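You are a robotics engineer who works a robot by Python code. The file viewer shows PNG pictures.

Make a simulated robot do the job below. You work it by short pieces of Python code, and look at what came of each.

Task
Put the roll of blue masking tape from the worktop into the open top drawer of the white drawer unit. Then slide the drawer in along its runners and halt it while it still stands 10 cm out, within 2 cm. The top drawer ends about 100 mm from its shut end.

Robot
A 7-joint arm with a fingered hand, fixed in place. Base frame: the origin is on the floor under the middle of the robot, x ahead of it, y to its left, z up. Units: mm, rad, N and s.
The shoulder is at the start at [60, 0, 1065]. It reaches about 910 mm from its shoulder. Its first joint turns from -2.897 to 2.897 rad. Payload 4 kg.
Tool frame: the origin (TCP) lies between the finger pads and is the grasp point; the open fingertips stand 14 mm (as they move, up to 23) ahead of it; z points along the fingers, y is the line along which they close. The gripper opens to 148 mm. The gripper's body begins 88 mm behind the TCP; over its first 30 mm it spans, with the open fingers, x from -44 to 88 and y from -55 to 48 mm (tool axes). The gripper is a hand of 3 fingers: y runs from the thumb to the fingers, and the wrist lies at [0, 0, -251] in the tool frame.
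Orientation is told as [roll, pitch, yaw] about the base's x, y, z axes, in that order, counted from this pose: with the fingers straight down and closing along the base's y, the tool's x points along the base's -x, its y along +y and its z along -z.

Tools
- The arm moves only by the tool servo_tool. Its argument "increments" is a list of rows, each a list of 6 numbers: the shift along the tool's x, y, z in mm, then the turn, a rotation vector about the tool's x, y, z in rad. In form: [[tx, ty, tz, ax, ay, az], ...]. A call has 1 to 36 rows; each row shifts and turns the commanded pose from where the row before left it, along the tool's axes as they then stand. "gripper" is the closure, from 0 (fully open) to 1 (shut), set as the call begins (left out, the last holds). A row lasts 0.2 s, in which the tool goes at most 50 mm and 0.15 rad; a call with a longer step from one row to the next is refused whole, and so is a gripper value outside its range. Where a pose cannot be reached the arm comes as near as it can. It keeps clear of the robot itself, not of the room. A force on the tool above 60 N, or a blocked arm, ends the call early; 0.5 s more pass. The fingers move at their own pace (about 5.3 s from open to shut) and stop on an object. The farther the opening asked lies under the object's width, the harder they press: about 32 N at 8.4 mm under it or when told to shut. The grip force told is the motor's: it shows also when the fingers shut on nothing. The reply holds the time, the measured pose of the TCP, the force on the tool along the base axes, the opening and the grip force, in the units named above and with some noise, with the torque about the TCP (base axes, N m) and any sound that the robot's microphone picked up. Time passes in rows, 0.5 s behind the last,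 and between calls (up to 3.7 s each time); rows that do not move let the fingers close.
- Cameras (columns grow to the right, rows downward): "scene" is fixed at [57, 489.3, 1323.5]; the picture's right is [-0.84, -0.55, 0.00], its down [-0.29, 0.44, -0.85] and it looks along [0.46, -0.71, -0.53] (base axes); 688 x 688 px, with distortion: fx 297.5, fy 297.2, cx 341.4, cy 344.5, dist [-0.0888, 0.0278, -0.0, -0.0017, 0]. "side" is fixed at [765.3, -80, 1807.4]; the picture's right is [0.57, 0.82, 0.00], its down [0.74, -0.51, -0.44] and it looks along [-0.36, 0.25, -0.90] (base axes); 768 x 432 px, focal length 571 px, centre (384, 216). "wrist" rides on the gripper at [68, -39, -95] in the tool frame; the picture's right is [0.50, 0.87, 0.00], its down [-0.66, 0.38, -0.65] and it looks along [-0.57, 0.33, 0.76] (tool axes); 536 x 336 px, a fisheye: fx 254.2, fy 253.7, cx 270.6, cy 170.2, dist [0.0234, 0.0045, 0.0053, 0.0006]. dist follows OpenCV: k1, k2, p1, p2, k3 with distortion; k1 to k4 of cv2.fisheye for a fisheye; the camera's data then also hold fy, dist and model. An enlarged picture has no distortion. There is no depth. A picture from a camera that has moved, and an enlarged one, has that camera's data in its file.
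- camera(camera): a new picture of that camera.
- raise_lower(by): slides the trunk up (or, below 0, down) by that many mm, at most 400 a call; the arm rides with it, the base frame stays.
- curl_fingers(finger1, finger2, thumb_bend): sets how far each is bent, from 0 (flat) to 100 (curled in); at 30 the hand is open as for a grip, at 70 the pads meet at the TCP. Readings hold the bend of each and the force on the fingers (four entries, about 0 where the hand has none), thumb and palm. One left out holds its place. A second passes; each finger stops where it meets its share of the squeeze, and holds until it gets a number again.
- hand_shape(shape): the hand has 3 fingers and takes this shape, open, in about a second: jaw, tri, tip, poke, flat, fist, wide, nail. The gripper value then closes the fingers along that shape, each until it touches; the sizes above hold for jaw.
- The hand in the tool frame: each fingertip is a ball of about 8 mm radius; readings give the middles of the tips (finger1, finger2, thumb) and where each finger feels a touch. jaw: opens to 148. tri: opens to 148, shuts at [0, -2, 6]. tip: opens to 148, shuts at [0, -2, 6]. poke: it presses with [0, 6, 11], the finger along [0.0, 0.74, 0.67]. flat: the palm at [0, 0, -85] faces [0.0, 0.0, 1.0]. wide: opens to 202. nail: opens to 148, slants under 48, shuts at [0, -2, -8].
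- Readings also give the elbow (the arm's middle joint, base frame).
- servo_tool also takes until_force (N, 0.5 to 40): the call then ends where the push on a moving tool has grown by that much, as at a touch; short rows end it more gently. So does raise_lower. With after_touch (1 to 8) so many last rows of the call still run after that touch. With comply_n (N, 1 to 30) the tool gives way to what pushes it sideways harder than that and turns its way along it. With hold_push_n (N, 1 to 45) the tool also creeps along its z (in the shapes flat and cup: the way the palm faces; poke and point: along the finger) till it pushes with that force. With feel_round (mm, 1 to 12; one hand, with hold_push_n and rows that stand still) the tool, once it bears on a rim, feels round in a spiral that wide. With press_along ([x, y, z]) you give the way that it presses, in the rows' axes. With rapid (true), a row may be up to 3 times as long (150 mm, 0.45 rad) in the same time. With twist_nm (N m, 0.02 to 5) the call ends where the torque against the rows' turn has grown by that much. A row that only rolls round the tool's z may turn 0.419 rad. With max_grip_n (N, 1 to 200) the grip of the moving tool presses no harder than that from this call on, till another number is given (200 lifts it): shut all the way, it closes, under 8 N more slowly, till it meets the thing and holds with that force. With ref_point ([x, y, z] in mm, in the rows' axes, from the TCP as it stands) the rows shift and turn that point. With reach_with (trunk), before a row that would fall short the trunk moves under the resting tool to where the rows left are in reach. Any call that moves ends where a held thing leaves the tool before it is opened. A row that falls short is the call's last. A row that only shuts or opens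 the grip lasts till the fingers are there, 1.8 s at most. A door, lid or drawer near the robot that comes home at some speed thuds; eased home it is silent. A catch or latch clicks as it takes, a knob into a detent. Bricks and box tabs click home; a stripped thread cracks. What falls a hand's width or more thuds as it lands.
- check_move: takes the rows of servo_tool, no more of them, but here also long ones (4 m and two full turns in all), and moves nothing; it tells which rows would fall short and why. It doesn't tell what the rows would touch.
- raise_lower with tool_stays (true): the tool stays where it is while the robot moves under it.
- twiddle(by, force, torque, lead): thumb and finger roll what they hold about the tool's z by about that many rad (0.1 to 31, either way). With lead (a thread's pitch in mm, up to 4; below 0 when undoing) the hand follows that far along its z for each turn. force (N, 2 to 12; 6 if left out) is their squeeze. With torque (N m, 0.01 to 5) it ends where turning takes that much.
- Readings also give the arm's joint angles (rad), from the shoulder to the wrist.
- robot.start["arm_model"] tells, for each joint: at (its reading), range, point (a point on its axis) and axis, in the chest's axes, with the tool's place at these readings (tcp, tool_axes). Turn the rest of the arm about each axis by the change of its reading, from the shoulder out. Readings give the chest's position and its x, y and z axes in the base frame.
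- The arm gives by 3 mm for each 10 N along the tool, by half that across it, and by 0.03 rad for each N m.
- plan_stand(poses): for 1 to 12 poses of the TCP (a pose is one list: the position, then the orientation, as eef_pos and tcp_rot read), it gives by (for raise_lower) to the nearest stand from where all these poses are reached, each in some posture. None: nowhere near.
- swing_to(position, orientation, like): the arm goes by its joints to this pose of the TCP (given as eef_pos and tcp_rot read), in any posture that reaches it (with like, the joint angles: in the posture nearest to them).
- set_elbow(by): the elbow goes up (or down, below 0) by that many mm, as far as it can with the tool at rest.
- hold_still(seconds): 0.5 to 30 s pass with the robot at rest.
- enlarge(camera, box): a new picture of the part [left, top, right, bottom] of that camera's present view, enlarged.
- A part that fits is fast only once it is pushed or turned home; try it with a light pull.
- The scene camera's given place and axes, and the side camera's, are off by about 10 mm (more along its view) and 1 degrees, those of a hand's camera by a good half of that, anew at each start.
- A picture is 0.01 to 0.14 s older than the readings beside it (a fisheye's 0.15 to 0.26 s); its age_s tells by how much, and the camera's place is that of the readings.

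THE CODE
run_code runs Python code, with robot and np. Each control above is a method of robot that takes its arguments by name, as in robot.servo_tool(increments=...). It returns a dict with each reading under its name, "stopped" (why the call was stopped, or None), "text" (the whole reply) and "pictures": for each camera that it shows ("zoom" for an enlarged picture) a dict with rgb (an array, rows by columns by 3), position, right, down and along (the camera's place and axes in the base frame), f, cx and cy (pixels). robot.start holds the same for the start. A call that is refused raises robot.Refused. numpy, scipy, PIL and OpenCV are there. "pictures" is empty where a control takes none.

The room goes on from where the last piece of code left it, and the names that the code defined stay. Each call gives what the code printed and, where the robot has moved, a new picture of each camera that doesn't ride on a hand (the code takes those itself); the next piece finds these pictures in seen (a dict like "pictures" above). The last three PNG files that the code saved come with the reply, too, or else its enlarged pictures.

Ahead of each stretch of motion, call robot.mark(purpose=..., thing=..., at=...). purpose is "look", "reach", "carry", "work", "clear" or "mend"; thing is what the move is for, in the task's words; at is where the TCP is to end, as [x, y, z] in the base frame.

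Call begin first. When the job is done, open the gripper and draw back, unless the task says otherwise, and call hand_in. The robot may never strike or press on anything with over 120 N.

Request:
begin()

```text
The code runs in /workdir/runs/start0.
time: 0.0
eef_pos: [430.9, -44.6, 1125.1]
tcp_rot: [0.0, 0.0, 0.002]
force: [-0.4, -0.4, 0.3]
torque: [-0.01, 0.04, 0.02]
gripper_width: 147.8
grip_force: 0.0
shape: jaw
bend: [30.0, 30.0, 30.0]
finger forces: [0.0, 0.0, 0.1, 0.0, 0.0, 0.0]
fingertips: [[70.8, 41.3, 6.5], [-70.7, 41.3, 6.8], [-1.0, -81.7, 6.4]]
joint angles: [0.14, 0.037, 0.017, 1.724, 0.0, 1.381, -1.693]
elbow: [104.9, -5.9, 1399.7]
trunk travel left (down, up): [-500.0, 90.0]
chest position: [1.2, -0.2, 1064.4]
chest axes: [[1.0, 0.0, 0.0], [0.0, 1.0, -0.0001], [0.0, 0.0001, 1.0]]
at 0 s; pictures: scene, side
```

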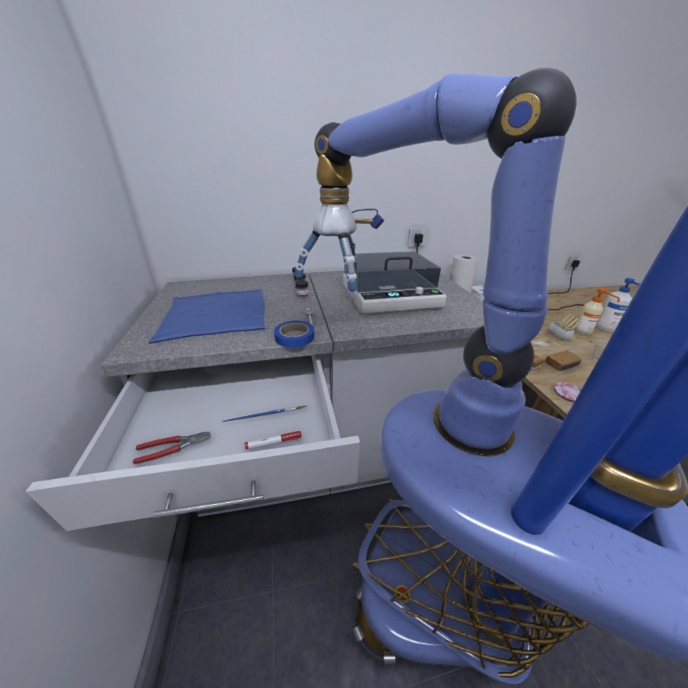

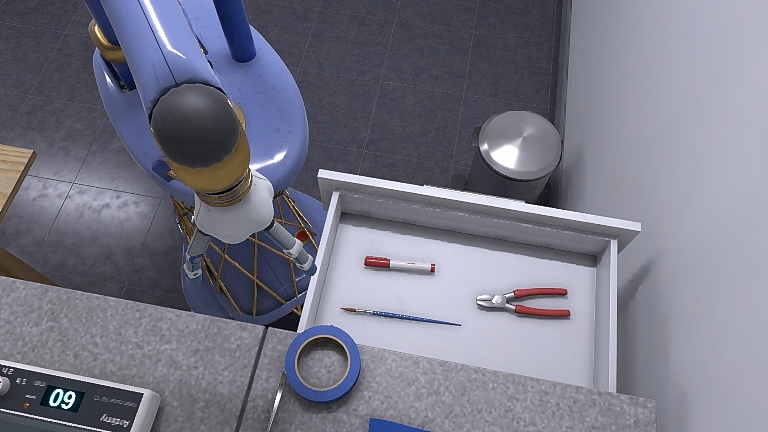

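```python
import numpy as np, cv2
from PIL import Image
print({k:(v if k!='pictures' else None) for k,v in robot.start.items() if k!='text'})
for n,p in robot.start['pictures'].items():
    print(n,{k:v for k,v in p.items() if k!='rgb'})
r=robot.camera(camera='wrist')
p=r['pictures']['wrist']; print({k:v for k,v in p.items() if k!='rgb'})
w0=p
Image.fromarray(p['rgb']).resize((1072,672),Image.LANCZOS).save('w0.png')
z1=robot.enlarge(camera='scene',box=[0,260,380,560])['pictures']['zoom']
print({k:v for k,v in z1.items() if k!='rgb'}, z1['rgb'].shape)
Image.fromarray(z1['rgb']).save('z1.png')
z2=robot.enlarge(camera='side',box=[250,140,670,432])['pictures']['zoom']
print({k:v for k,v in z2.items() if k!='rgb'}, z2['rgb'].shape)
Image.fromarray(z2['rgb']).save('z2.png')
```

```text
{'stopped': None, 'time': 0.0, 'eef_pos': [430.9, -44.6, 1125.1], 'tcp_rot': [0.0, 0.0, 0.002], 'force': [-0.4, -0.4, 0.3], 'torque': [-0.01, 0.04, 0.02], 'gripper_width': 147.8, 'grip_force': 0.0, 'shape': 'jaw', 'bend': [30.0, 30.0, 30.0], 'finger forces': [0.0, 0.0, 0.1, 0.0, 0.0, 0.0], 'fingertips': [[70.8, 41.3, 6.5], [-70.7, 41.3, 6.8], [-1.0, -81.7, 6.4]], 'joint angles': [0.14, 0.037, 0.017, 1.724, 0.0, 1.381, -1.693], 'elbow': [104.9, -5.9, 1399.7], 'trunk travel left (down, up)': [-500.0, 90.0], 'chest position': [1.2, -0.2, 1064.4], 'chest axes': [[1.0, 0.0, 0.0], [0.0, 1.0, -0.0001], [0.0, 0.0001, 1.0]], 'pictures': None, 'arm_model': {'at': [0.13963, 0.03613, 0.01798, 1.72421, -0.0007, 1.38143, -1.69227], 'range': [[-2.86234, 2.86234], [-1.46608, 2.05949], [-2.56563, 2.56563], [0.03491, 2.56563], [-2.86234, 2.86234], [-2.00713, 2.00713], [-3.00197, 3.00197]], 'point': [[60.0, -0.1, -161.7], [60.0, -0.1, 0.2], [63.6, -0.6, 101.1], [108.2, -6.2, 335.3], [215.9, -19.4, 351.6], [430.3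, -45.5, 310.2], [430.3, -45.5, 240.2]], 'axis': [[0.0, 0.0001, -1.0], [0.1391, 0.9903, 0.0001], [0.0357, -0.0051, 0.9994], [0.1213, 0.9926, 0.0007], [0.9749, -0.119, -0.1883], [0.1212, 0.9926, 0.0], [0.0, 0.0, -1.0]], 'slides': [False, False, False, False, False, False, False], 'tcp': [430.3, -45.6, 59.6], 'tool_axes': [[-1.0, 0.0, 0.0], [0.0, 1.0, 0.0], [0.0, 0.0, -1.0]]}}
scene {'position': array([  57. ,  489.3, 1323.5]), 'right': array([-0.8368, -0.5474,  0.    ]), 'down': array([-0.2893,  0.4423, -0.8489]), 'along': array([ 0.4647, -0.7104, -0.5285]), 'f': 297.5, 'cx': 341.4, 'cy': 344.5, 'fy': 297.2, 'dist': array([-0.0888,  0.0278, -0.    , -0.0017,  0.    ]), 'model': 'radial', 'age_s': 0.076}
wrist {'position': array([ 362.8,  -85.1, 1219.2]), 'right': array([-0.5007,  0.8656, -0.    ]), 'down': array([0.6542, 0.3784, 0.6548]), 'along': array([ 0.5669,  0.3278, -0.7558]), 'f': 254.2, 'cx': 270.6, 'cy': 170.2, 'fy': 253.7, 'dist': array([0.0234, 0.0045, 0.0053, 0.0006]), 'model': 'fisheye', 'age_s': 0.216}
side {'position': array([ 765.3,  -80. , 1807.4]), 'right': array([0.5683, 0.8228, 0.    ]), 'down': array([ 0.7395, -0.5108, -0.4385]), 'along': array([-0.3608,  0.2492, -0.8987]), 'f': 571.4, 'cx': 384.0, 'cy': 216.0, 'age_s': 0.082}
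{'position': array([ 362.8,  -85.1, 1219.2]), 'right': array([-0.5007,  0.8656, -0.    ]), 'down': array([0.6542, 0.3784, 0.6548]), 'along': array([ 0.5669,  0.3278, -0.7558]), 'f': 254.2, 'cx': 270.6, 'cy': 170.2, 'fy': 253.7, 'dist': array([0.0234, 0.0045, 0.0053, 0.0006]), 'model': 'fisheye', 'age_s': 0.216}
{'position': array([  57. ,  489.3, 1323.5]), 'right': array([-0.8368, -0.5474,  0.    ]), 'down': array([-0.2893,  0.4423, -0.8489]), 'along': array([ 0.4647, -0.7104, -0.5285]), 'f': 504.7, 'cx': 618.9, 'cy': 226.0, 'age_s': 0.076} (688, 688, 3)
{'position': array([ 765.3,  -80. , 1807.4]), 'right': array([0.5683, 0.8228, 0.    ]), 'down': array([ 0.7395, -0.5108, -0.4385]), 'along': array([-0.3608,  0.2492, -0.8987]), 'f': 845.3, 'cx': 271.6, 'cy': 112.4, 'age_s': 0.082} (432, 768, 3)
at 0 s; pictures: w0.png, z1.png, z2.png
```

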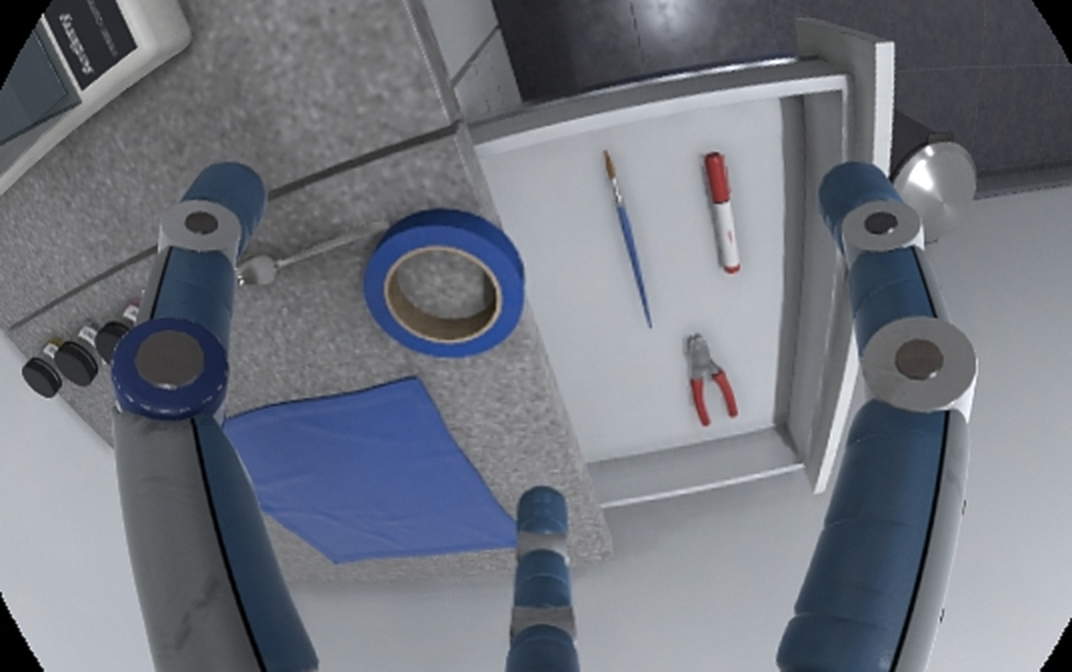

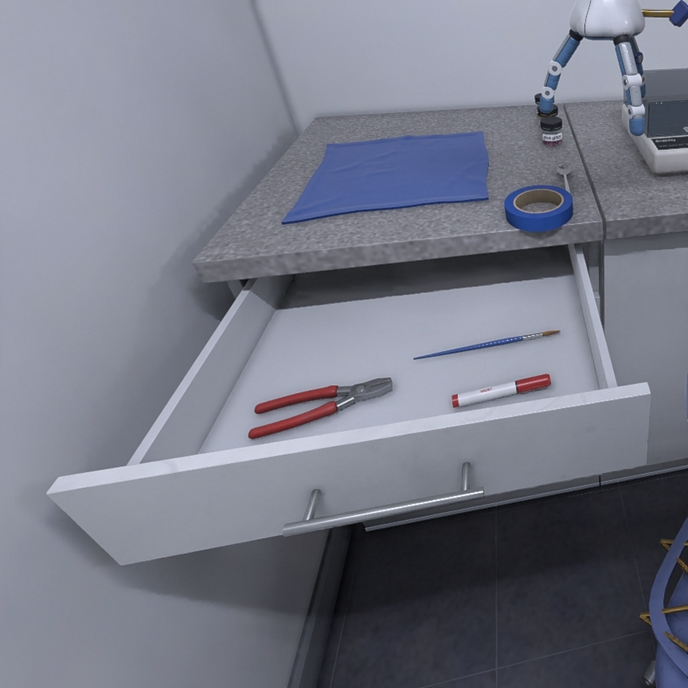

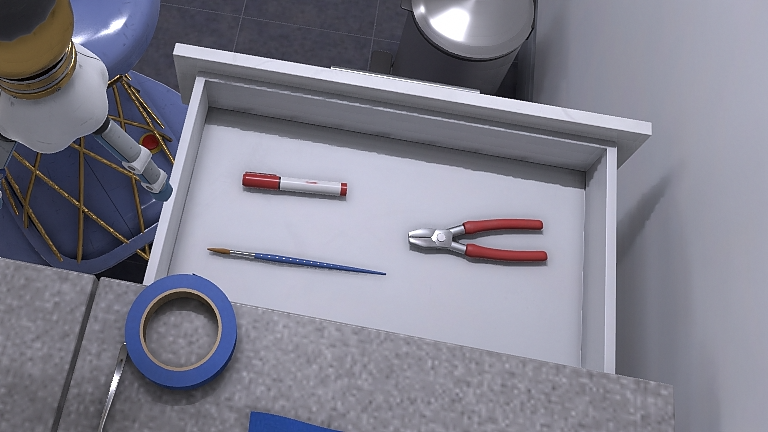

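```python
def ray(p,u,v):
    m=p.get('model')
    if m is None:
        x=(u-p['cx'])/p['f']; y=(v-p['cy'])/p.get('fy',p['f'])
    else:
        K=np.array([[p['f'],0,p['cx']],[0,p['fy'],p['cy']],[0,0,1.]])
        pt=np.array([[[u,v]]],float)
        if m=='fisheye':
            x,y=cv2.fisheye.undistortPoints(pt,K,np.array(p['dist'],float))[0,0]
        else:
            x,y=cv2.undistortPointsIter(pt,K,np.array(p['dist'],float),None,None,(3,100,1e-9))[0,0]
    d=x*np.array(p['right'])+y*np.array(p['down'])+np.array(p['along'])
    return np.array(p['position'],float), d/np.linalg.norm(d)
def tri(obs):
    A=np.zeros((3,3));b=np.zeros(3);rs=[]
    for p,u,v in obs:
        o,d=ray(p,u,v); M=np.eye(3)-np.outer(d,d);A+=M;b+=M@o;rs.append((o,M))
    X=np.linalg.solve(A,b)
    return X.round(1),[round(float(np.linalg.norm(M@(X-o))),1) for o,M in rs]
def onz(p,u,v,z):
    o,d=ray(p,u,v); return (o+d*(z-o[2])/d[2]).round(1)
def Z(cam,box,name):
    z=robot.enlarge(camera=cam,box=box)['pictures']['zoom']
    Image.fromarray(z['rgb']).save(name+'.png'); return z
za=Z('scene',[250,290,400,470],'za')
zb=Z('side',[240,290,440,410],'zb')
zc=Z('scene',[10,340,210,540],'zc')
```

```text
at 0 s; pictures: za.png, zb.png, zc.png
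```

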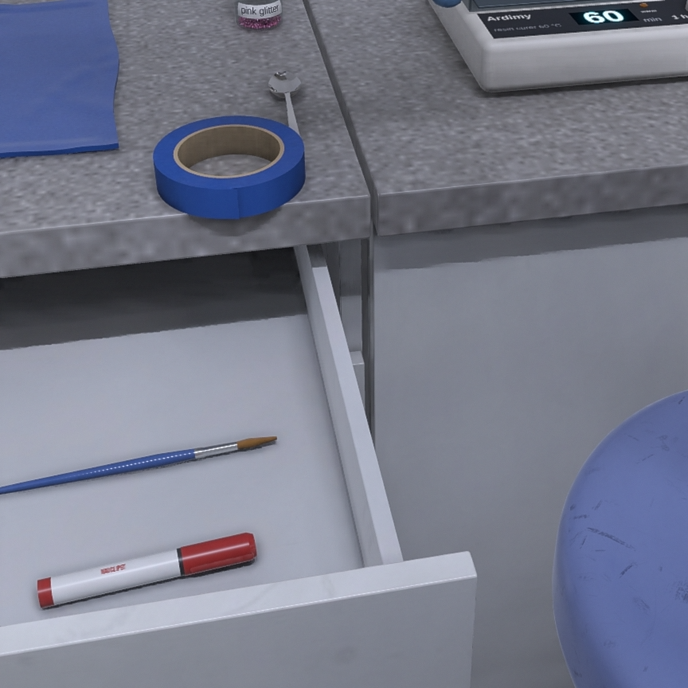

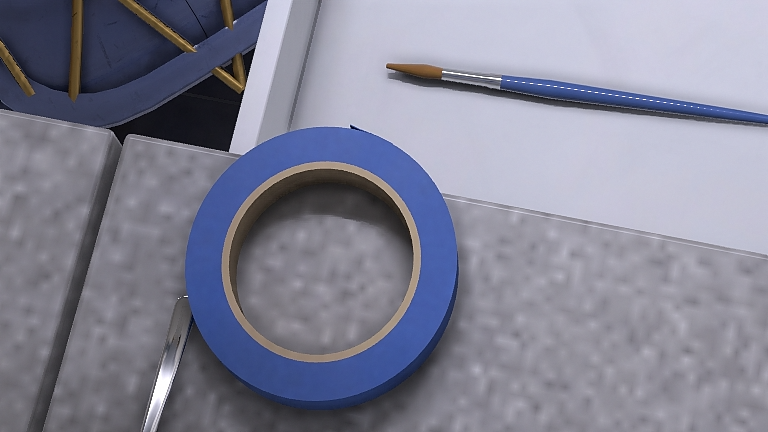

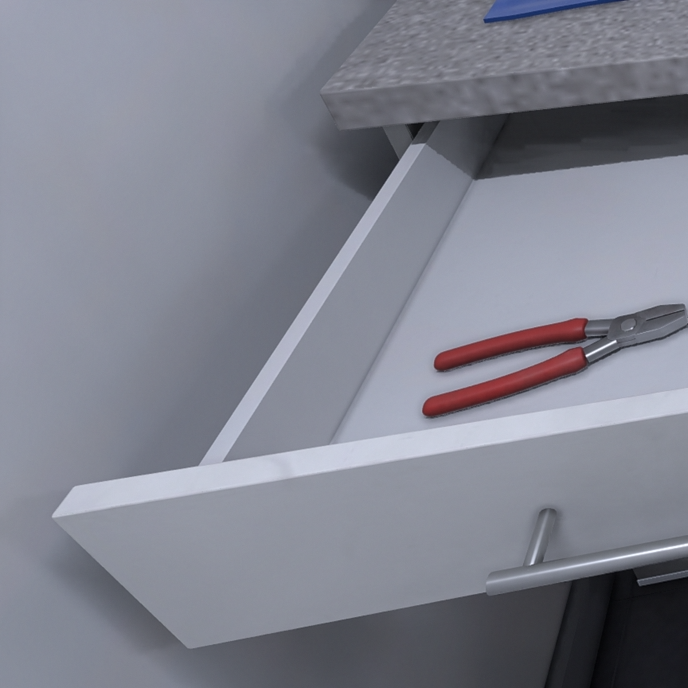

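```python
zd=Z('wrist',[160,0,460,200],'zd')
ze=Z('side',[300,155,480,285],'ze')
zf=Z('side',[460,190,680,420],'zf')
for z in (zd,ze,zf): print({k:v for k,v in z.items() if k!='rgb'}, z['rgb'].shape)
```

```text
{'position': array([ 362.8,  -85.1, 1219.2]), 'right': array([-0.5007,  0.8656, -0.    ]), 'down': array([0.6542, 0.3784, 0.6548]), 'along': array([ 0.5669,  0.3278, -0.7558]), 'f': 327.9, 'cx': 178.4, 'cy': 405.2, 'age_s': 0.216} (536, 536, 3)
{'position': array([ 765.3,  -80. , 1807.4]), 'right': array([0.5683, 0.8228, 0.    ]), 'down': array([ 0.7395, -0.5108, -0.4385]), 'along': array([-0.3608,  0.2492, -0.8987]), 'f': 1898.7, 'cx': 364.1, 'cy': 202.7, 'age_s': 0.082} (432, 768, 3)
{'position': array([ 765.3,  -80. , 1807.4]), 'right': array([0.5683, 0.8228, 0.    ]), 'down': array([ 0.7395, -0.5108, -0.4385]), 'along': array([-0.3608,  0.2492, -0.8987]), 'f': 1073.2, 'cx': 46.7, 'cy': 48.8, 'age_s': 0.082} (432, 768, 3)
at 0 s; pictures: zd.png, ze.png, zf.png
```

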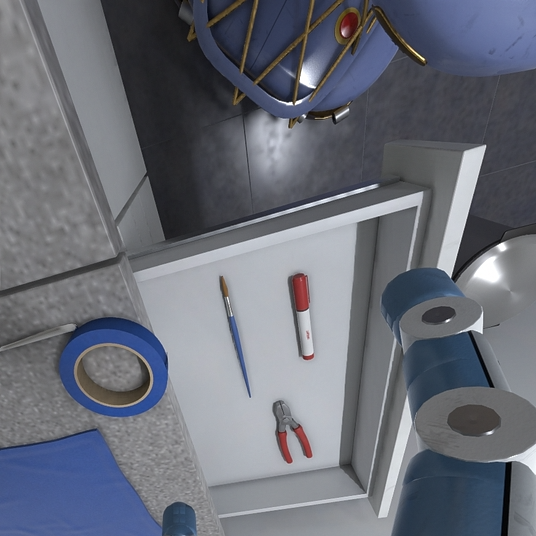

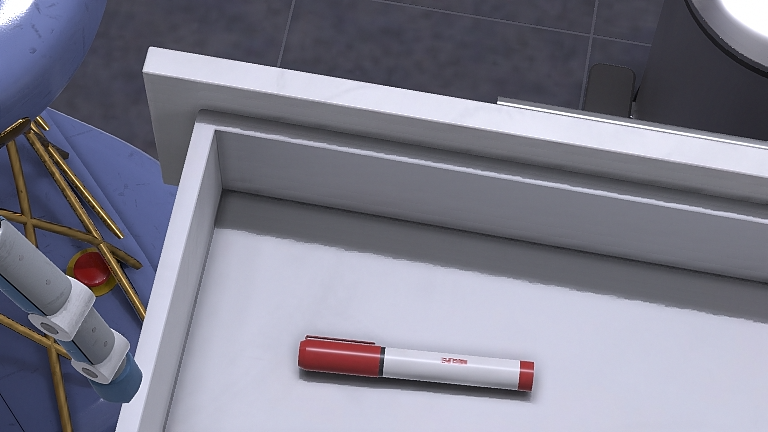

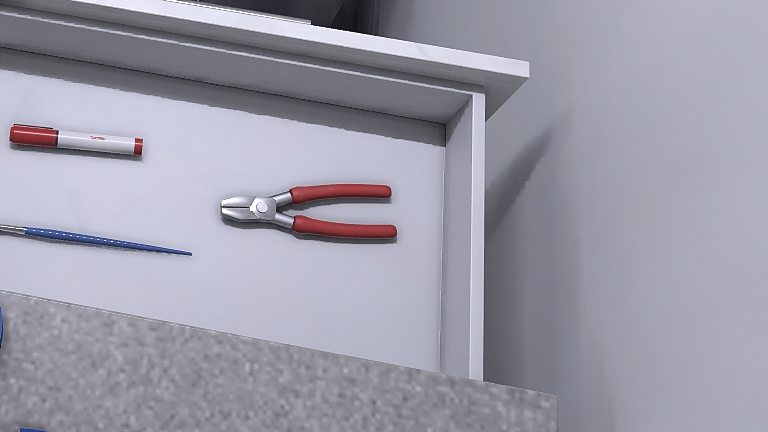

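```python
def proj(p,X):
    X=np.array(X,float)-np.array(p['position']); c=np.array([X@p['right'],X@p['down'],X@p['along']])
    m=p.get('model')
    if m is None: return np.array([p['cx']+p['f']*c[0]/c[2],p['cy']+p.get('fy',p['f'])*c[1]/c[2]])
    K=np.array([[p['f'],0,p['cx']],[0,p['fy'],p['cy']],[0,0,1.]])
    if m=='fisheye': return cv2.fisheye.projectPoints(c.reshape(1,1,3),np.zeros(3),np.zeros(3),K,np.array(p['dist'],float))[0].ravel()
    return cv2.projectPoints(c.reshape(1,1,3),np.zeros(3),np.zeros(3),K,np.array(p['dist'],float))[0].ravel()
P={'A':[(za,476,575),(ze,150,47),(zd,486,146)],
'B':[(za,469,552),(ze,143,71),(zd,464,150)],
'C':[(zc,52,517),(zf,528,62),(zd,387,517)],
'D':[(zc,75,486),(zf,530,77),(zd,378,517)],
'E':[(za,277,438),(zb,386,66),(zd,222,275)],
'F':[(z1,414,358),(zf,192,254),(zd,250,397)],
'G':[(za,370,196),(zb,128,135)],
'H':[(zc,321,93),(zf,556,396)],
'I':[(za,229,150),(zb,321,262),(zd,113,373)],
'J':[(za,118,146),(z2,251,412),(zd,98,430)],
'K':[(za,180,561),(ze,382,361),(zd,302,311)],
'L':[(zc,628,324),(zf,262,208),(zd,285,420)],
'M':[(z1,483,492),(ze,498,101)]}
for k,o in P.items(): print(k,*tri(o))
tips=[np.array([430.9-t[0],-44.6+t[1],1125.1-t[2]]) for t in robot.start['fingertips']]
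zg=Z('scene',[275,215,375,315],'zg')
zh=Z('side',[170,200,330,290],'zh')
for z,n in((zg,'zg'),(zh,'zh')):
    im=z['rgb'].copy()
    for t in tips:
        u=proj(z,t); print(n,u); rr=8*z['f']/((t-z['position'])@z['along'])
        cv2.circle(im,tuple(int(round(a)) for a in u),int(rr),(255,255,0),1)
    Image.fromarray(im).save(n+'.png')
zi=Z('scene',[305,335,355,385],'zi')
```

```text
A [239.5 144.4 862.9] [3.7, 9.2, 8.0]
B [250.2 132.4 861.5] [3.6, 8.8, 7.4]
C [662.1 559.6 866.8] [10.4, 3.4, 11.1]
D [674.1 548.7 865.9] [9.6, 3.0, 9.4]
E [463.2  40.5 760.7] [5.4, 9.5, 9.9]
F [614.4 206.4 760.7] [7.8, 6.2, 10.8]
G [462.6 -91.2 894.1] [5.7, 5.7]
H [894.3 333.8 895.2] [2.1, 2.1]
I [567.3 -48.  927. ] [6.8, 7.5, 9.2]
J [671.5 -30.6 909.6] [9.5, 8.6, 12.8]
K [442.9 166.1 768.8] [7.6, 8.9, 12.5]
L [618.6 289.1 772.6] [8.1, 5.4, 10.8]
M [348.4 308.9 792.9] [1.3, 1.3]
zg [508.79981346 447.94347684]
zg [148.50719803 369.39204786]
zg [519.93958757 312.92544092]
zh [442.68671666 -51.8221259 ]
zh [702.86359057 330.97622587]
zh [169.54866418 374.89491675]
at 0 s; pictures: zg.png, zh.png, zi.png
```

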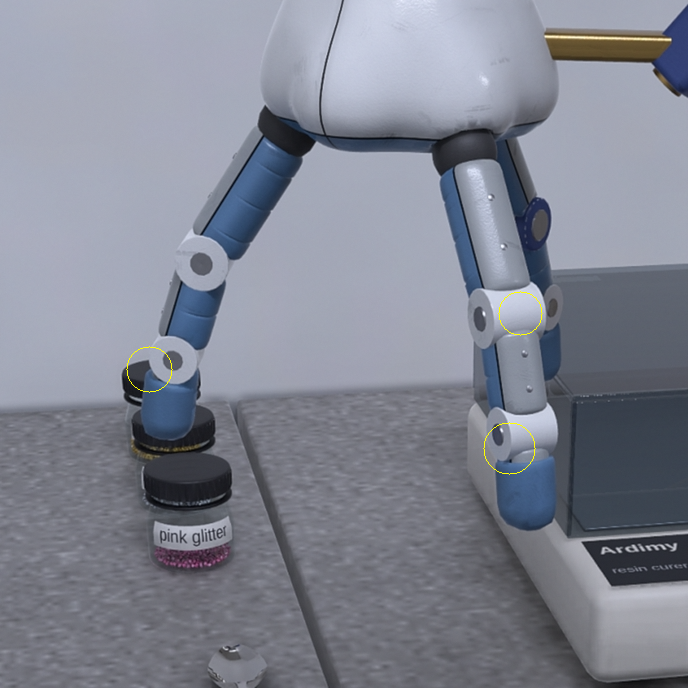

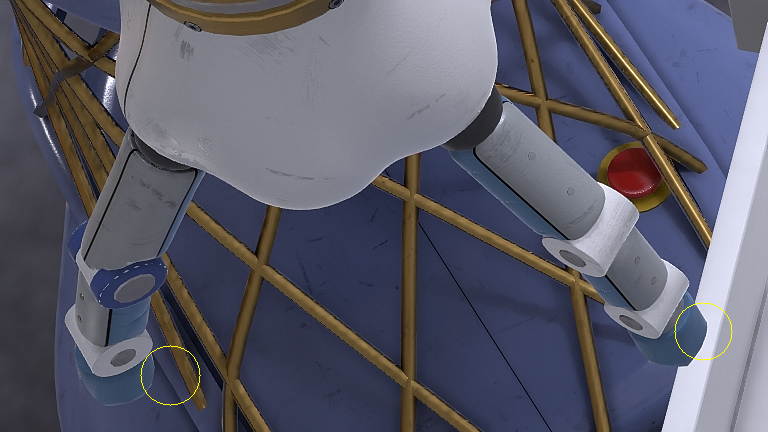

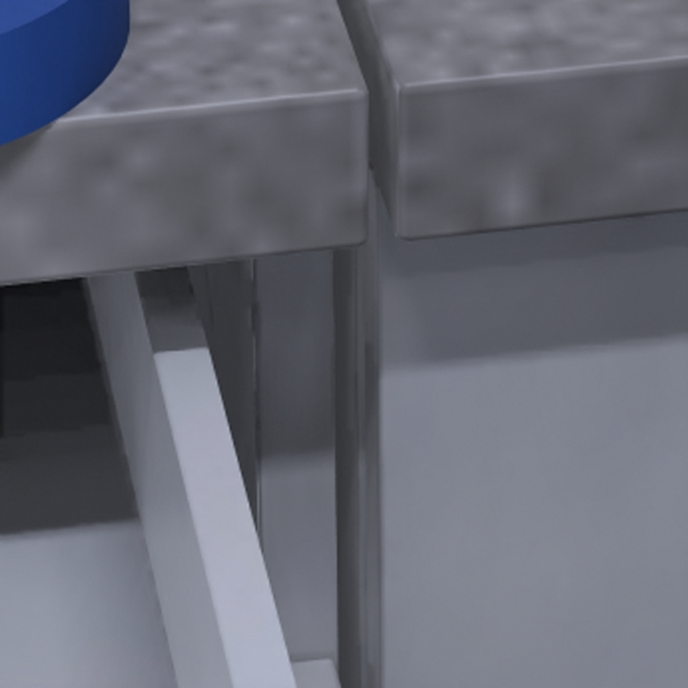

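```python
zj=Z('scene',[305,355,355,405],'zj')
zk=Z('scene',[140,430,280,570],'zk')
zl=Z('scene',[285,420,375,510],'zl')
for t in tips: print(proj(w0,t)*2)
```

```text
[850.39206964 183.51171846]
[544.7601021  491.56325007]
[239.00365084 185.04152322]
at 0 s; pictures: zj.png, zk.png, zl.png
```

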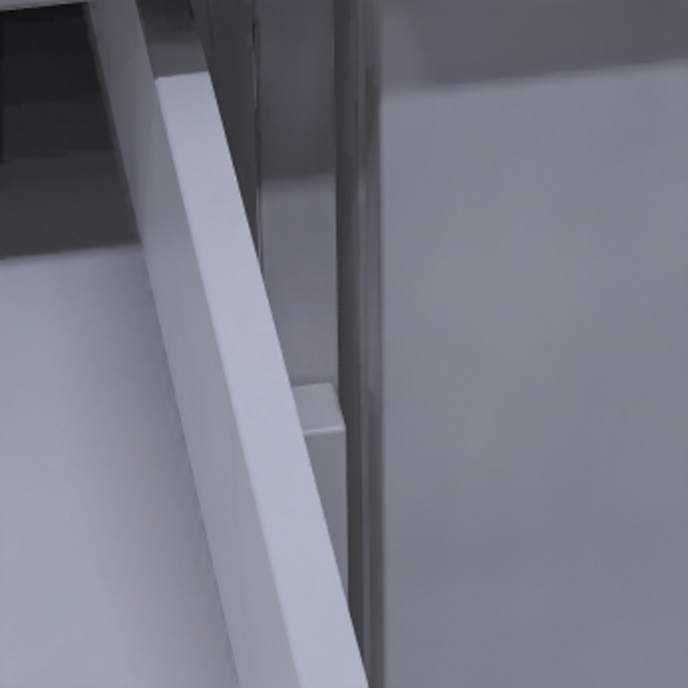

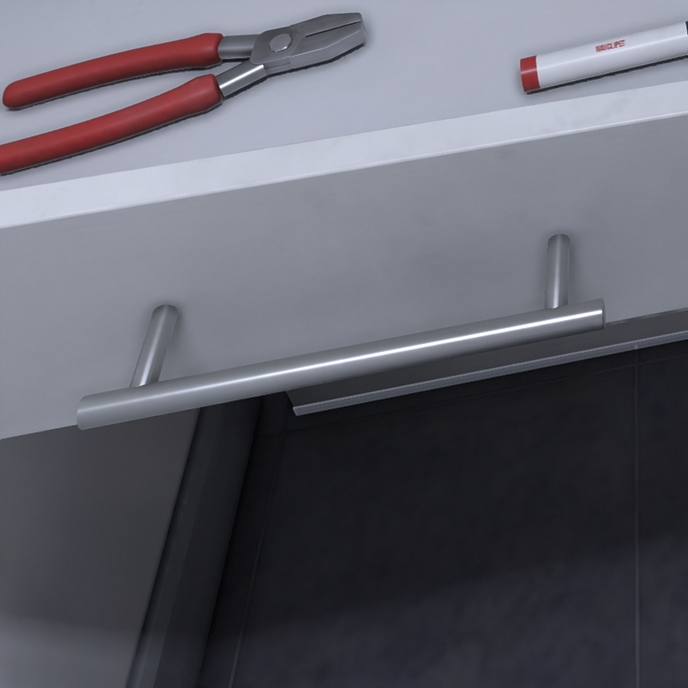

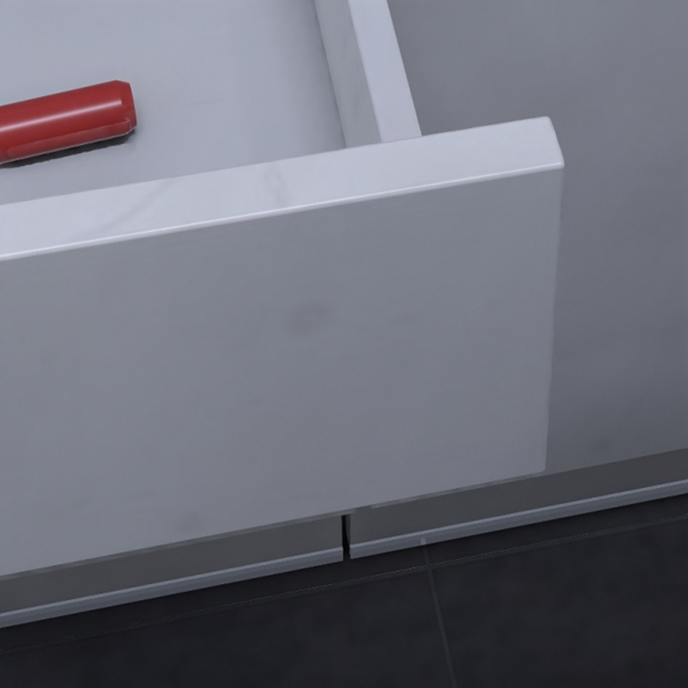

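```python
from scipy.optimize import least_squares
from scipy.spatial.transform import Rotation as Rot
R0=np.diag([-1.,1,-1])
def Rof(rpy): return Rot.from_euler('xyz',rpy).as_matrix()@R0
def rpyof(R): return Rot.from_matrix(R@R0).as_euler('xyz')
def camname(p):
    q=np.array(p['position'])
    if np.allclose(q,[57,489.3,1323.5]): return 0
    if np.allclose(q,[765.3,-80,1807.4]): return 1
    return 2
def corr(p,cc):
    i=camname(p); c=cc[6*i:6*i+6]
    M=np.array([p['right'],p['down'],p['along']],float).T
    q=dict(p); q['position']=np.array(p['position'])+M@c[:3]
    M2=M@Rot.from_rotvec(c[3:]).as_matrix()
    q['right'],q['down'],q['along']=M2.T
    return q
S0=dict(ax=239.5,ay=144.4,th=0.777,W=594,t=17,zt=863,zb=720,out=340,gu=-3,gn=325,hu=600,zw=895,hz=793,hn=-38,hl=95,hp=64)
def frame(S):
    u=np.array([np.cos(S['th']),np.sin(S['th']),0]); n=np.array([u[1],-u[0],0]); A=np.array([S['ax'],S['ay'],0])
    return lambda a,b,z: A+a*u+b*n+np.array([0,0,z])
struct=[(lambda S:(0,0,S['zt']),[(zl,564,164),(ze,150,47),(zd,486,146)]),
(lambda S:(0,S['t'],S['zt']),[(zl,548,117),(ze,143,71),(zd,464,150)]),
(lambda S:(S['W'],0,S['zt']),P['C']),
(lambda S:(S['W'],S['t'],S['zt']),P['D']),
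(lambda S:(0,0,S['zb']),[(zl,545,470)]),
(lambda S:(S['W'],0,S['zb']),[(zc,189,648)]),
(lambda S:(0,S['t'],S['zb']),[(ze,163,184),(zd,385,142)]),
(lambda S:(0,S['out'],S['zb']-3),[(zj,345,428)]),
(lambda S:(0,S['out']+S['t'],S['zb']-3),[(zj,331,382)]),
(lambda S:(S['gu'],S['gn'],S['zw']),[(zi,366,91),(zb,126,134)]),
(lambda S:(S['hu'],S['gn'],S['zw']),P['H']),
(lambda S:(S['W']/2-S['hl'],S['hn'],S['hz']),[(zk,603,313),(ze,498,106)]),
(lambda S:(S['W']/2+S['hl'],S['hn'],S['hz']),[(zk,80,413),(zf,311,25)]),
(lambda S:(S['W']/2-S['hp'],0,S['hz']),[(zk,559,245)]),
(lambda S:(S['W']/2+S['hp'],0,S['hz']),[(zk,166,316)]),
]
free={k:P[k] for k in 'EFIJKL'}
known=[(tips[0],[(zg,526,503),(w0,853/2,195/2)]),(tips[1],[(zg,168,416),(zh,672,333),(w0,542/2,509/2)]),(tips[2],[(zg,538,358),(zh,112,374),(w0,232/2,196/2)])]
def rayres(p,u,v,X,cc):
    q=corr(p,cc); o,d=ray(q,u,v); e=X-o; e=e-d*(e@d)
    return np.array([e@q['right'],e@q['down'],e@q['along']])
extra=[]
def solve(verbose=True):
    keys=list(S0); fk=list(free)
    x0=np.r_[np.zeros(18),[S0[k] for k in keys],np.concatenate([tri(free[k])[0] for k in fk])]
    def un(x): return x[:18],dict(zip(keys,x[18:18+len(keys)])),dict(zip(fk,x[18+len(keys):].reshape(-1,3)))
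    def f(x):
        cc,S,F=un(x); fr=frame(S); r=[cc/np.array([8,8,14,.015,.015,.015]*2+[5,5,7,.009,.009,.009])]
        for g,obs in struct:
            for o in obs: r.append(rayres(*o,fr(*g(S)),cc)/0.8)
        for k in fk:
            for o in free[k]: r.append(rayres(*o,F[k],cc)/1.2)
        for X,obs in known:
            for o in obs: r.append(rayres(*o,X,cc)/1.5)
        for e in extra: r.append(np.atleast_1d(e(S,F)))
        return np.concatenate(r)
    s=least_squares(f,x0,loss='soft_l1',x_scale='jac')
    cc,S,F=un(s.x)
    if verbose:
        print('rms',np.sqrt(np.mean(s.fun**2)),'max',np.abs(s.fun).max()); print(cc.reshape(3,6).round(3)); print({k:round(float(v),3) for k,v in S.items()})
        for k in F: print(k,F[k].round(1))
    return cc,S,F
cc,S,F=solve()
def loc(X):
    u=np.array([np.cos(S['th']),np.sin(S['th']),0]); n=np.array([u[1],-u[0],0]); e=np.array(X)-np.array([S['ax'],S['ay'],0])
    return np.array([e@u,e@n,e[2]]).round(1)
for k in F: print(k,loc(F[k]))
```

```text
rms 0.6160434480719916 max 2.852550869315645
[[-5.3660e+00 -1.4681e+01 -3.6010e+00  1.0000e-03  1.0000e-03 -8.0000e-03]
 [ 1.8510e+00  9.4700e-01  2.4949e+01  0.0000e+00  4.0000e-03 -1.1000e-02]
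 [ 8.6400e-01 -3.2190e+00  3.2930e+00  6.0000e-03  0.0000e+00 -2.0000e-03]]
{'ax': 245.811, 'ay': 140.168, 'th': 0.789, 'W': 587.091, 't': 16.587, 'zt': 869.77, 'zb': 732.791, 'out': 345.135, 'gu': -1.58, 'gn': 315.78, 'hu': 587.032, 'zw': 912.286, 'hz': 800.372, 'hn': -37.882, 'hl': 98.823, 'hp': 78.925}
E [464.8  41.1 772. ]
F [613.  205.6 768.5]
I [567.3 -43.9 937.1]
J [668.9 -26.5 918.1]
K [444.5 164.  776.1]
L [617.2 287.4 779.2]
E [ 84.  225.2 772. ]
F [305.1 214.5 768.5]
I [ 95.9 357.9 937.1]
J [179.8 417.7 918.1]
K [156.9 124.3 776.1]
L [366.1 159.8 779.2]
at 0 s; pictures: none, as the robot has not moved
```

```python
fr=frame(S)
def topmap(p,z,u0,u1,n0,n1,sc=1.6):
    q=corr(p,cc)
    U,N=np.meshgrid(np.arange(u0,u1,1/sc),np.arange(n0,n1,1/sc))
    X=fr(0,0,z)+U[...,None]*(fr(1,0,0)-fr(0,0,0))+N[...,None]*(fr(0,1,0)-fr(0,0,0))-q['position']
    d=X@q['along']; mu=q['cx']+q['f']*(X@q['right'])/d; mv=q['cy']+q['f']*(X@q['down'])/d
    im=cv2.remap(p['rgb'],mu.astype('f4'),mv.astype('f4'),cv2.INTER_LINEAR)
    for a in range(int(np.ceil(u0/50))*50,u1,50):
        cv2.line(im,(int((a-u0)*sc),0),(int((a-u0)*sc),im.shape[0]),(0,200,0),1); cv2.putText(im,str(a),(int((a-u0)*sc)+2,12),0,.4,(255,255,0),1)
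    for a in range(int(np.ceil(n0/50))*50,n1,50):
        cv2.line(im,(0,int((a-n0)*sc)),(im.shape[1],int((a-n0)*sc)),(0,200,0),1); cv2.putText(im,str(a),(2,int((a-n0)*sc)-2),0,.4,(255,255,0),1)
    return im
Image.fromarray(topmap(z2,768,-20,620,-20,400)).save('m1.png')
Image.fromarray(topmap(z1,768,-20,620,-20,480)).save('m2.png')
Image.fromarray(np.hstack([topmap(zb,937,-20,200,270,500,2.4),topmap(zd,914,-20,200,270,500,2.4)])).save('m3.png')
q=corr(zb,cc)
print(np.linalg.norm(onz(q,186,265,937)-onz(q,457,262,937)),np.linalg.norm(onz(q,229,262,937)-onz(q,414,262,937)))
print('spoon end',loc(onz(q,184,297,915)),loc(onz(q,150,430,917)))
print('floor',loc(tri([(corr(ze,cc),221,190),(corr(zd,cc),379,217)])[0]),loc(tri([(corr(zf,cc),446,125),(corr(zd,cc),352,464)])[0]))
print('box top',loc(tri([(corr(ze,cc),215,128),(corr(zd,cc),418,205)])[0]),loc(tri([(corr(zf,cc),472,94),(corr(zd,cc),366,493)])[0]))
```

```text
110.13673320014539 75.1910898976734
spoon end [ 41. 378. 915.] [ 41.6 431.8 917. ]
floor [ 49.9  55.2 818.9] [544.4  30.2 767.3]
box top [ 41.8  28.9 840.7] [544.2  29.7 840. ]
at 0 s; pictures: m1.png, m2.png, m3.png
```

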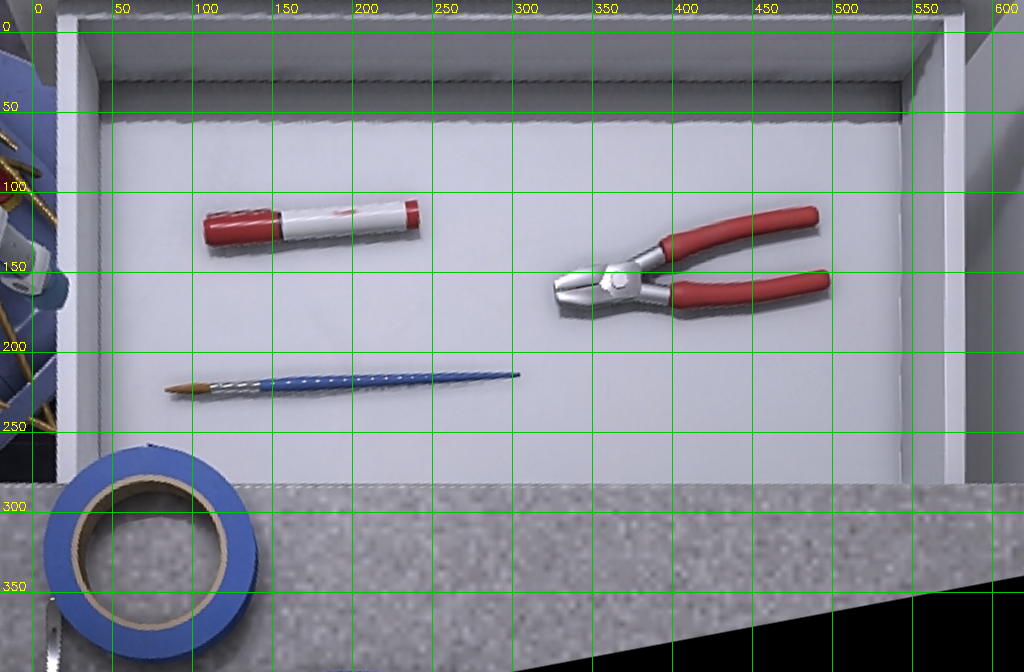

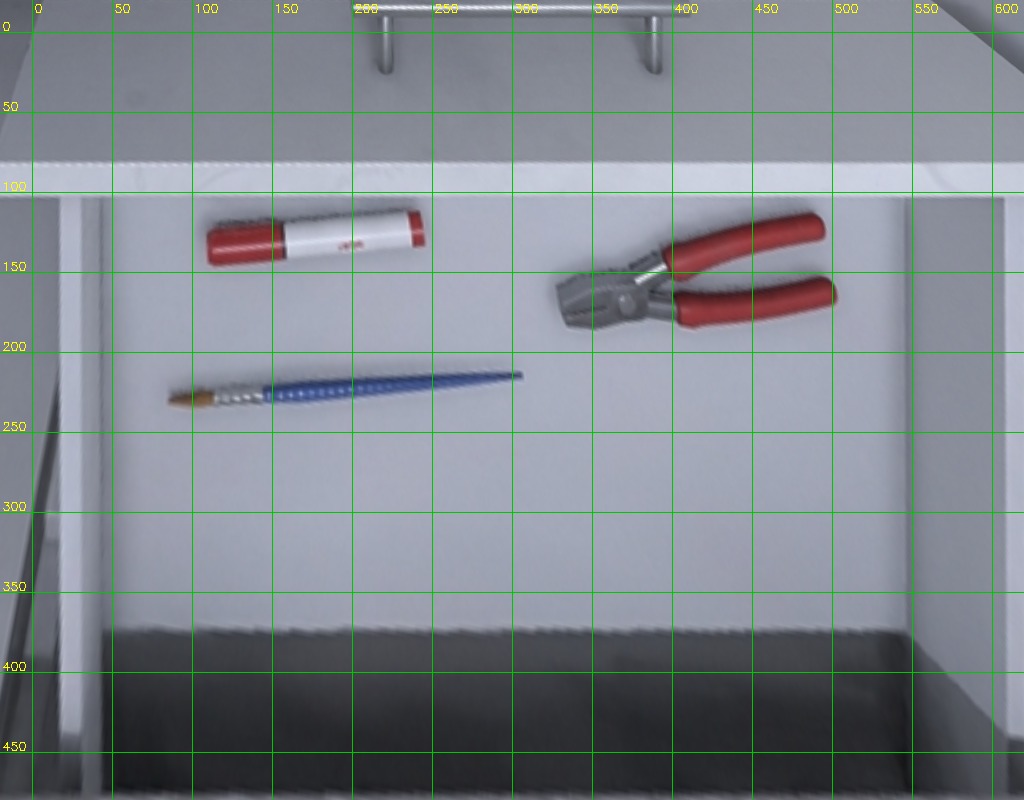

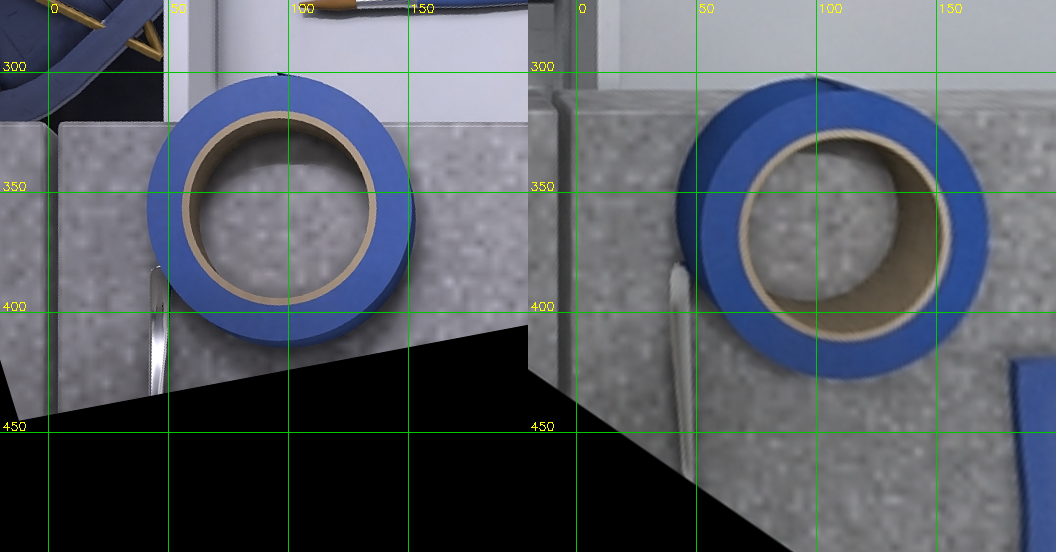

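```python
from scipy.interpolate import PchipInterpolator, CubicSpline
from scipy.spatial.transform import Slerp
last=robot.start
def pose(r=None):
    r=r or last; return np.array(r['eef_pos'],float),Rof(r['tcp_rot'])
def rows_from(poses,start=None):
    p,R=start or pose(); rows=[]
    for q,Q in poses:
        rows.append([*(R.T@(q-p)),*Rot.from_matrix(R.T@Q).as_rotvec()]); p,R=q,Q
    return [[float(a) for a in r] for r in rows]
def bez(C,t):
    C=[np.array(c,float) for c in C]
    while len(C)>1: C=[a*(1-t)+b*t for a,b in zip(C,C[1:])]
    return C[0]
def ease(n,a=0.3):
    t=(np.arange(n)+.5)/n; v=np.minimum(1,np.minimum(t,1-t)/a); v=np.sin(v*np.pi/2); return np.cumsum(v)/v.sum()
def path(ctrl,R1,n,rot=(0,1),start=None):
    p,R=start or pose(); ts=np.linspace(0,1,300); pts=np.array([bez([p]+list(ctrl),t) for t in ts])
    s=np.r_[0,np.cumsum(np.linalg.norm(np.diff(pts,axis=0),axis=1))]; s/=s[-1]
    sl=Slerp([0,1],Rot.from_matrix([R,R1])); out=[]
    for e in ease(n):
        k=float(np.clip((e-rot[0])/(rot[1]-rot[0]),0,1))
        if rot!=(0,1): k=k*k*(3-2*k)
        out.append((np.array([np.interp(e,s,pts[:,i]) for i in range(3)]),sl(k).as_matrix()))
    return out
def go(rows,**k):
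    global last
    last=robot.servo_tool(increments=rows,**k); print(last['text']); return last
Rg=Rof([0,0,S['th']])
tgt=np.array([567,-43.5,990.])
rows=rows_from(path([[550,-44,1100],tgt],Rg,9))
print(np.round(rows,2)); print(robot.check_move(increments=rows)['text'])
robot.mark(purpose='reach',thing='roll of blue masking tape',at=[567,-43.5,938])
go(rows,gripper=0.0)
r=robot.camera(camera='wrist'); w1=r['pictures']['wrist']; st1=last
Image.fromarray(w1['rgb']).resize((1072,672),Image.LANCZOS).save('w1.png')
```

```text
[[ -8.13   0.03   1.84   0.     0.    -0.03]
 [-21.36  -0.61   6.21   0.     0.    -0.09]
 [-26.37  -2.99  11.26   0.     0.    -0.11]
 [-23.88  -5.4   15.56   0.     0.    -0.11]
 [-19.84  -6.84  20.02   0.     0.    -0.11]
 [-14.8   -6.99  23.94   0.     0.    -0.11]
 [ -9.62  -5.88  26.52   0.     0.    -0.11]
 [ -4.39  -3.36  21.55   0.     0.    -0.09]
 [ -1.07  -0.96   8.21   0.     0.    -0.03]]
every row is in reach
fingertips at the last pose, as now bent (base frame): [[487.0, -66.0, 983.0], [588.0, 34.0, 983.0], [625.0, -103.0, 983.0]]
time: 2.3
eef_pos: [567.4, -45.3, 988.0]
tcp_rot: [-0.001, -0.002, 0.786]
force: [0.4, 0.6, 0.1]
torque: [-0.01, -0.01, 0.03]
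gripper_width: 147.8
grip_force: 0.0
shape: jaw
bend: [30.0, 30.0, 30.0]
finger forces: [0.0, 0.1, 0.0, 0.0, 0.0, 0.0]
fingertips: [[70.8, 41.3, 6.5], [-70.7, 41.3, 6.8], [-1.0, -81.7, 6.4]]
joint angles: [0.185, 0.522, 0.136, 1.475, -0.072, 1.148, -2.393]
elbow: [251.5, -34.3, 1340.1]
joints allow a turn about the tool's z of: [6.109, -0.698]
trunk travel left (down, up): [-500.0, 90.0]
chest position: [1.1, -0.2, 1064.4]
chest axes: [[1.0, 0.0, 0.0001], [0.0, 1.0, -0.0001], [-0.0001, 0.0001, 1.0]]
at 2 s; pictures: scene, side, w1.png
```

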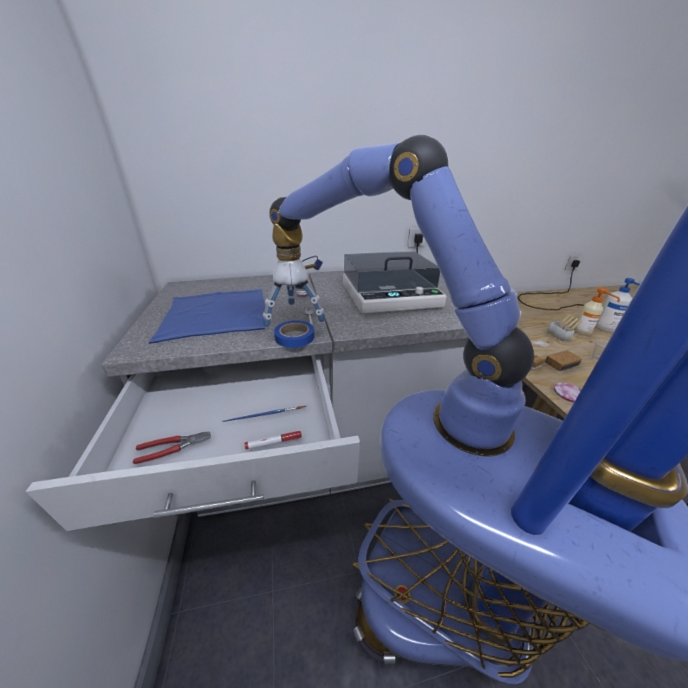

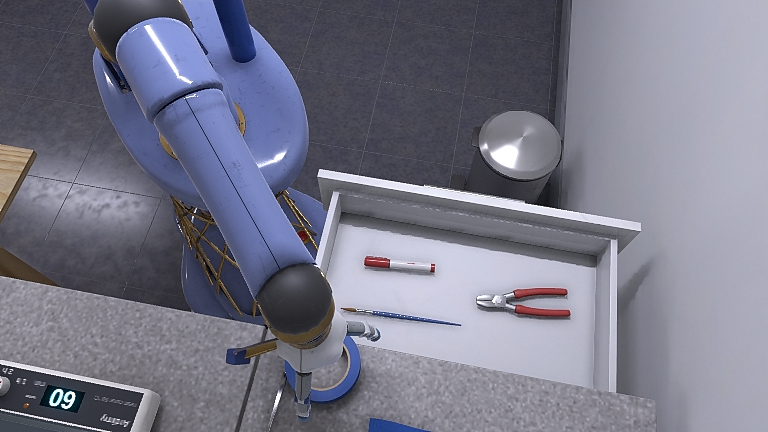

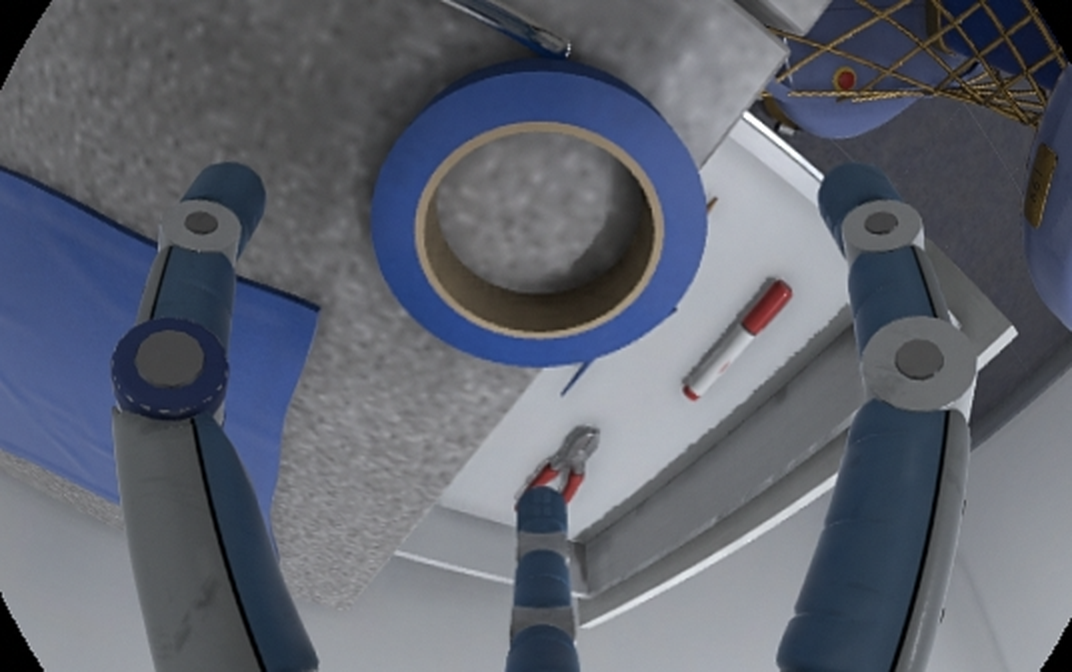

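```python
p,R=pose(); tips1=[p+R@np.array(t) for t in last['fingertips']]
def overlay(z,pts,name,rad=8,circ=()):
    im=z['rgb'].copy(); q=corr(z,cc)
    for t in pts:
        u=proj(q,t); rr=rad*z['f']/((t-q['position'])@q['along']); print(name,u.round(1))
        cv2.circle(im,tuple(int(round(a)) for a in u),max(2,int(rr)),(255,255,0),1)
    for c,rr in circ:
        for a in np.linspace(0,2*np.pi,60):
            u=proj(q,np.array(c)+rr*np.array([np.cos(a),np.sin(a),0])); cv2.circle(im,tuple(int(round(a)) for a in u),1,(0,255,0),-1)
    Image.fromarray(im).save(name+'.png')
zm=Z('scene',[255,275,335,355],'zm'); zn=Z('side',[260,315,400,430],'zn'); zo=Z('wrist',[150,10,410,260],'zo')
ci=[(F['I'],55.5),(F['I']-[0,0,24.5],55.5)]
overlay(zm,tips1,'zm',circ=ci); overlay(zn,tips1,'zn',circ=ci); overlay(zo,[F[k] for k in 'EFIJKL']+[fr(S['gu'],S['gn'],S['zw'])],'zo',rad=1,circ=ci)
```

```text
zm [573.7 388. ]
zm [103.7 428.6]
zm [314.  244.2]
zn [185.9  15.3]
zn [549.1  84.9]
zn [288.8 385.5]
zo [400.8 226. ]
zo [263.  397.3]
zo [243.2 268.3]
zo [ 51.5 327.1]
zo [426.8 342.7]
zo [275.6 449.9]
zo [500.8  59.9]
at 2 s; pictures: zm.png, zn.png, zo.png
```

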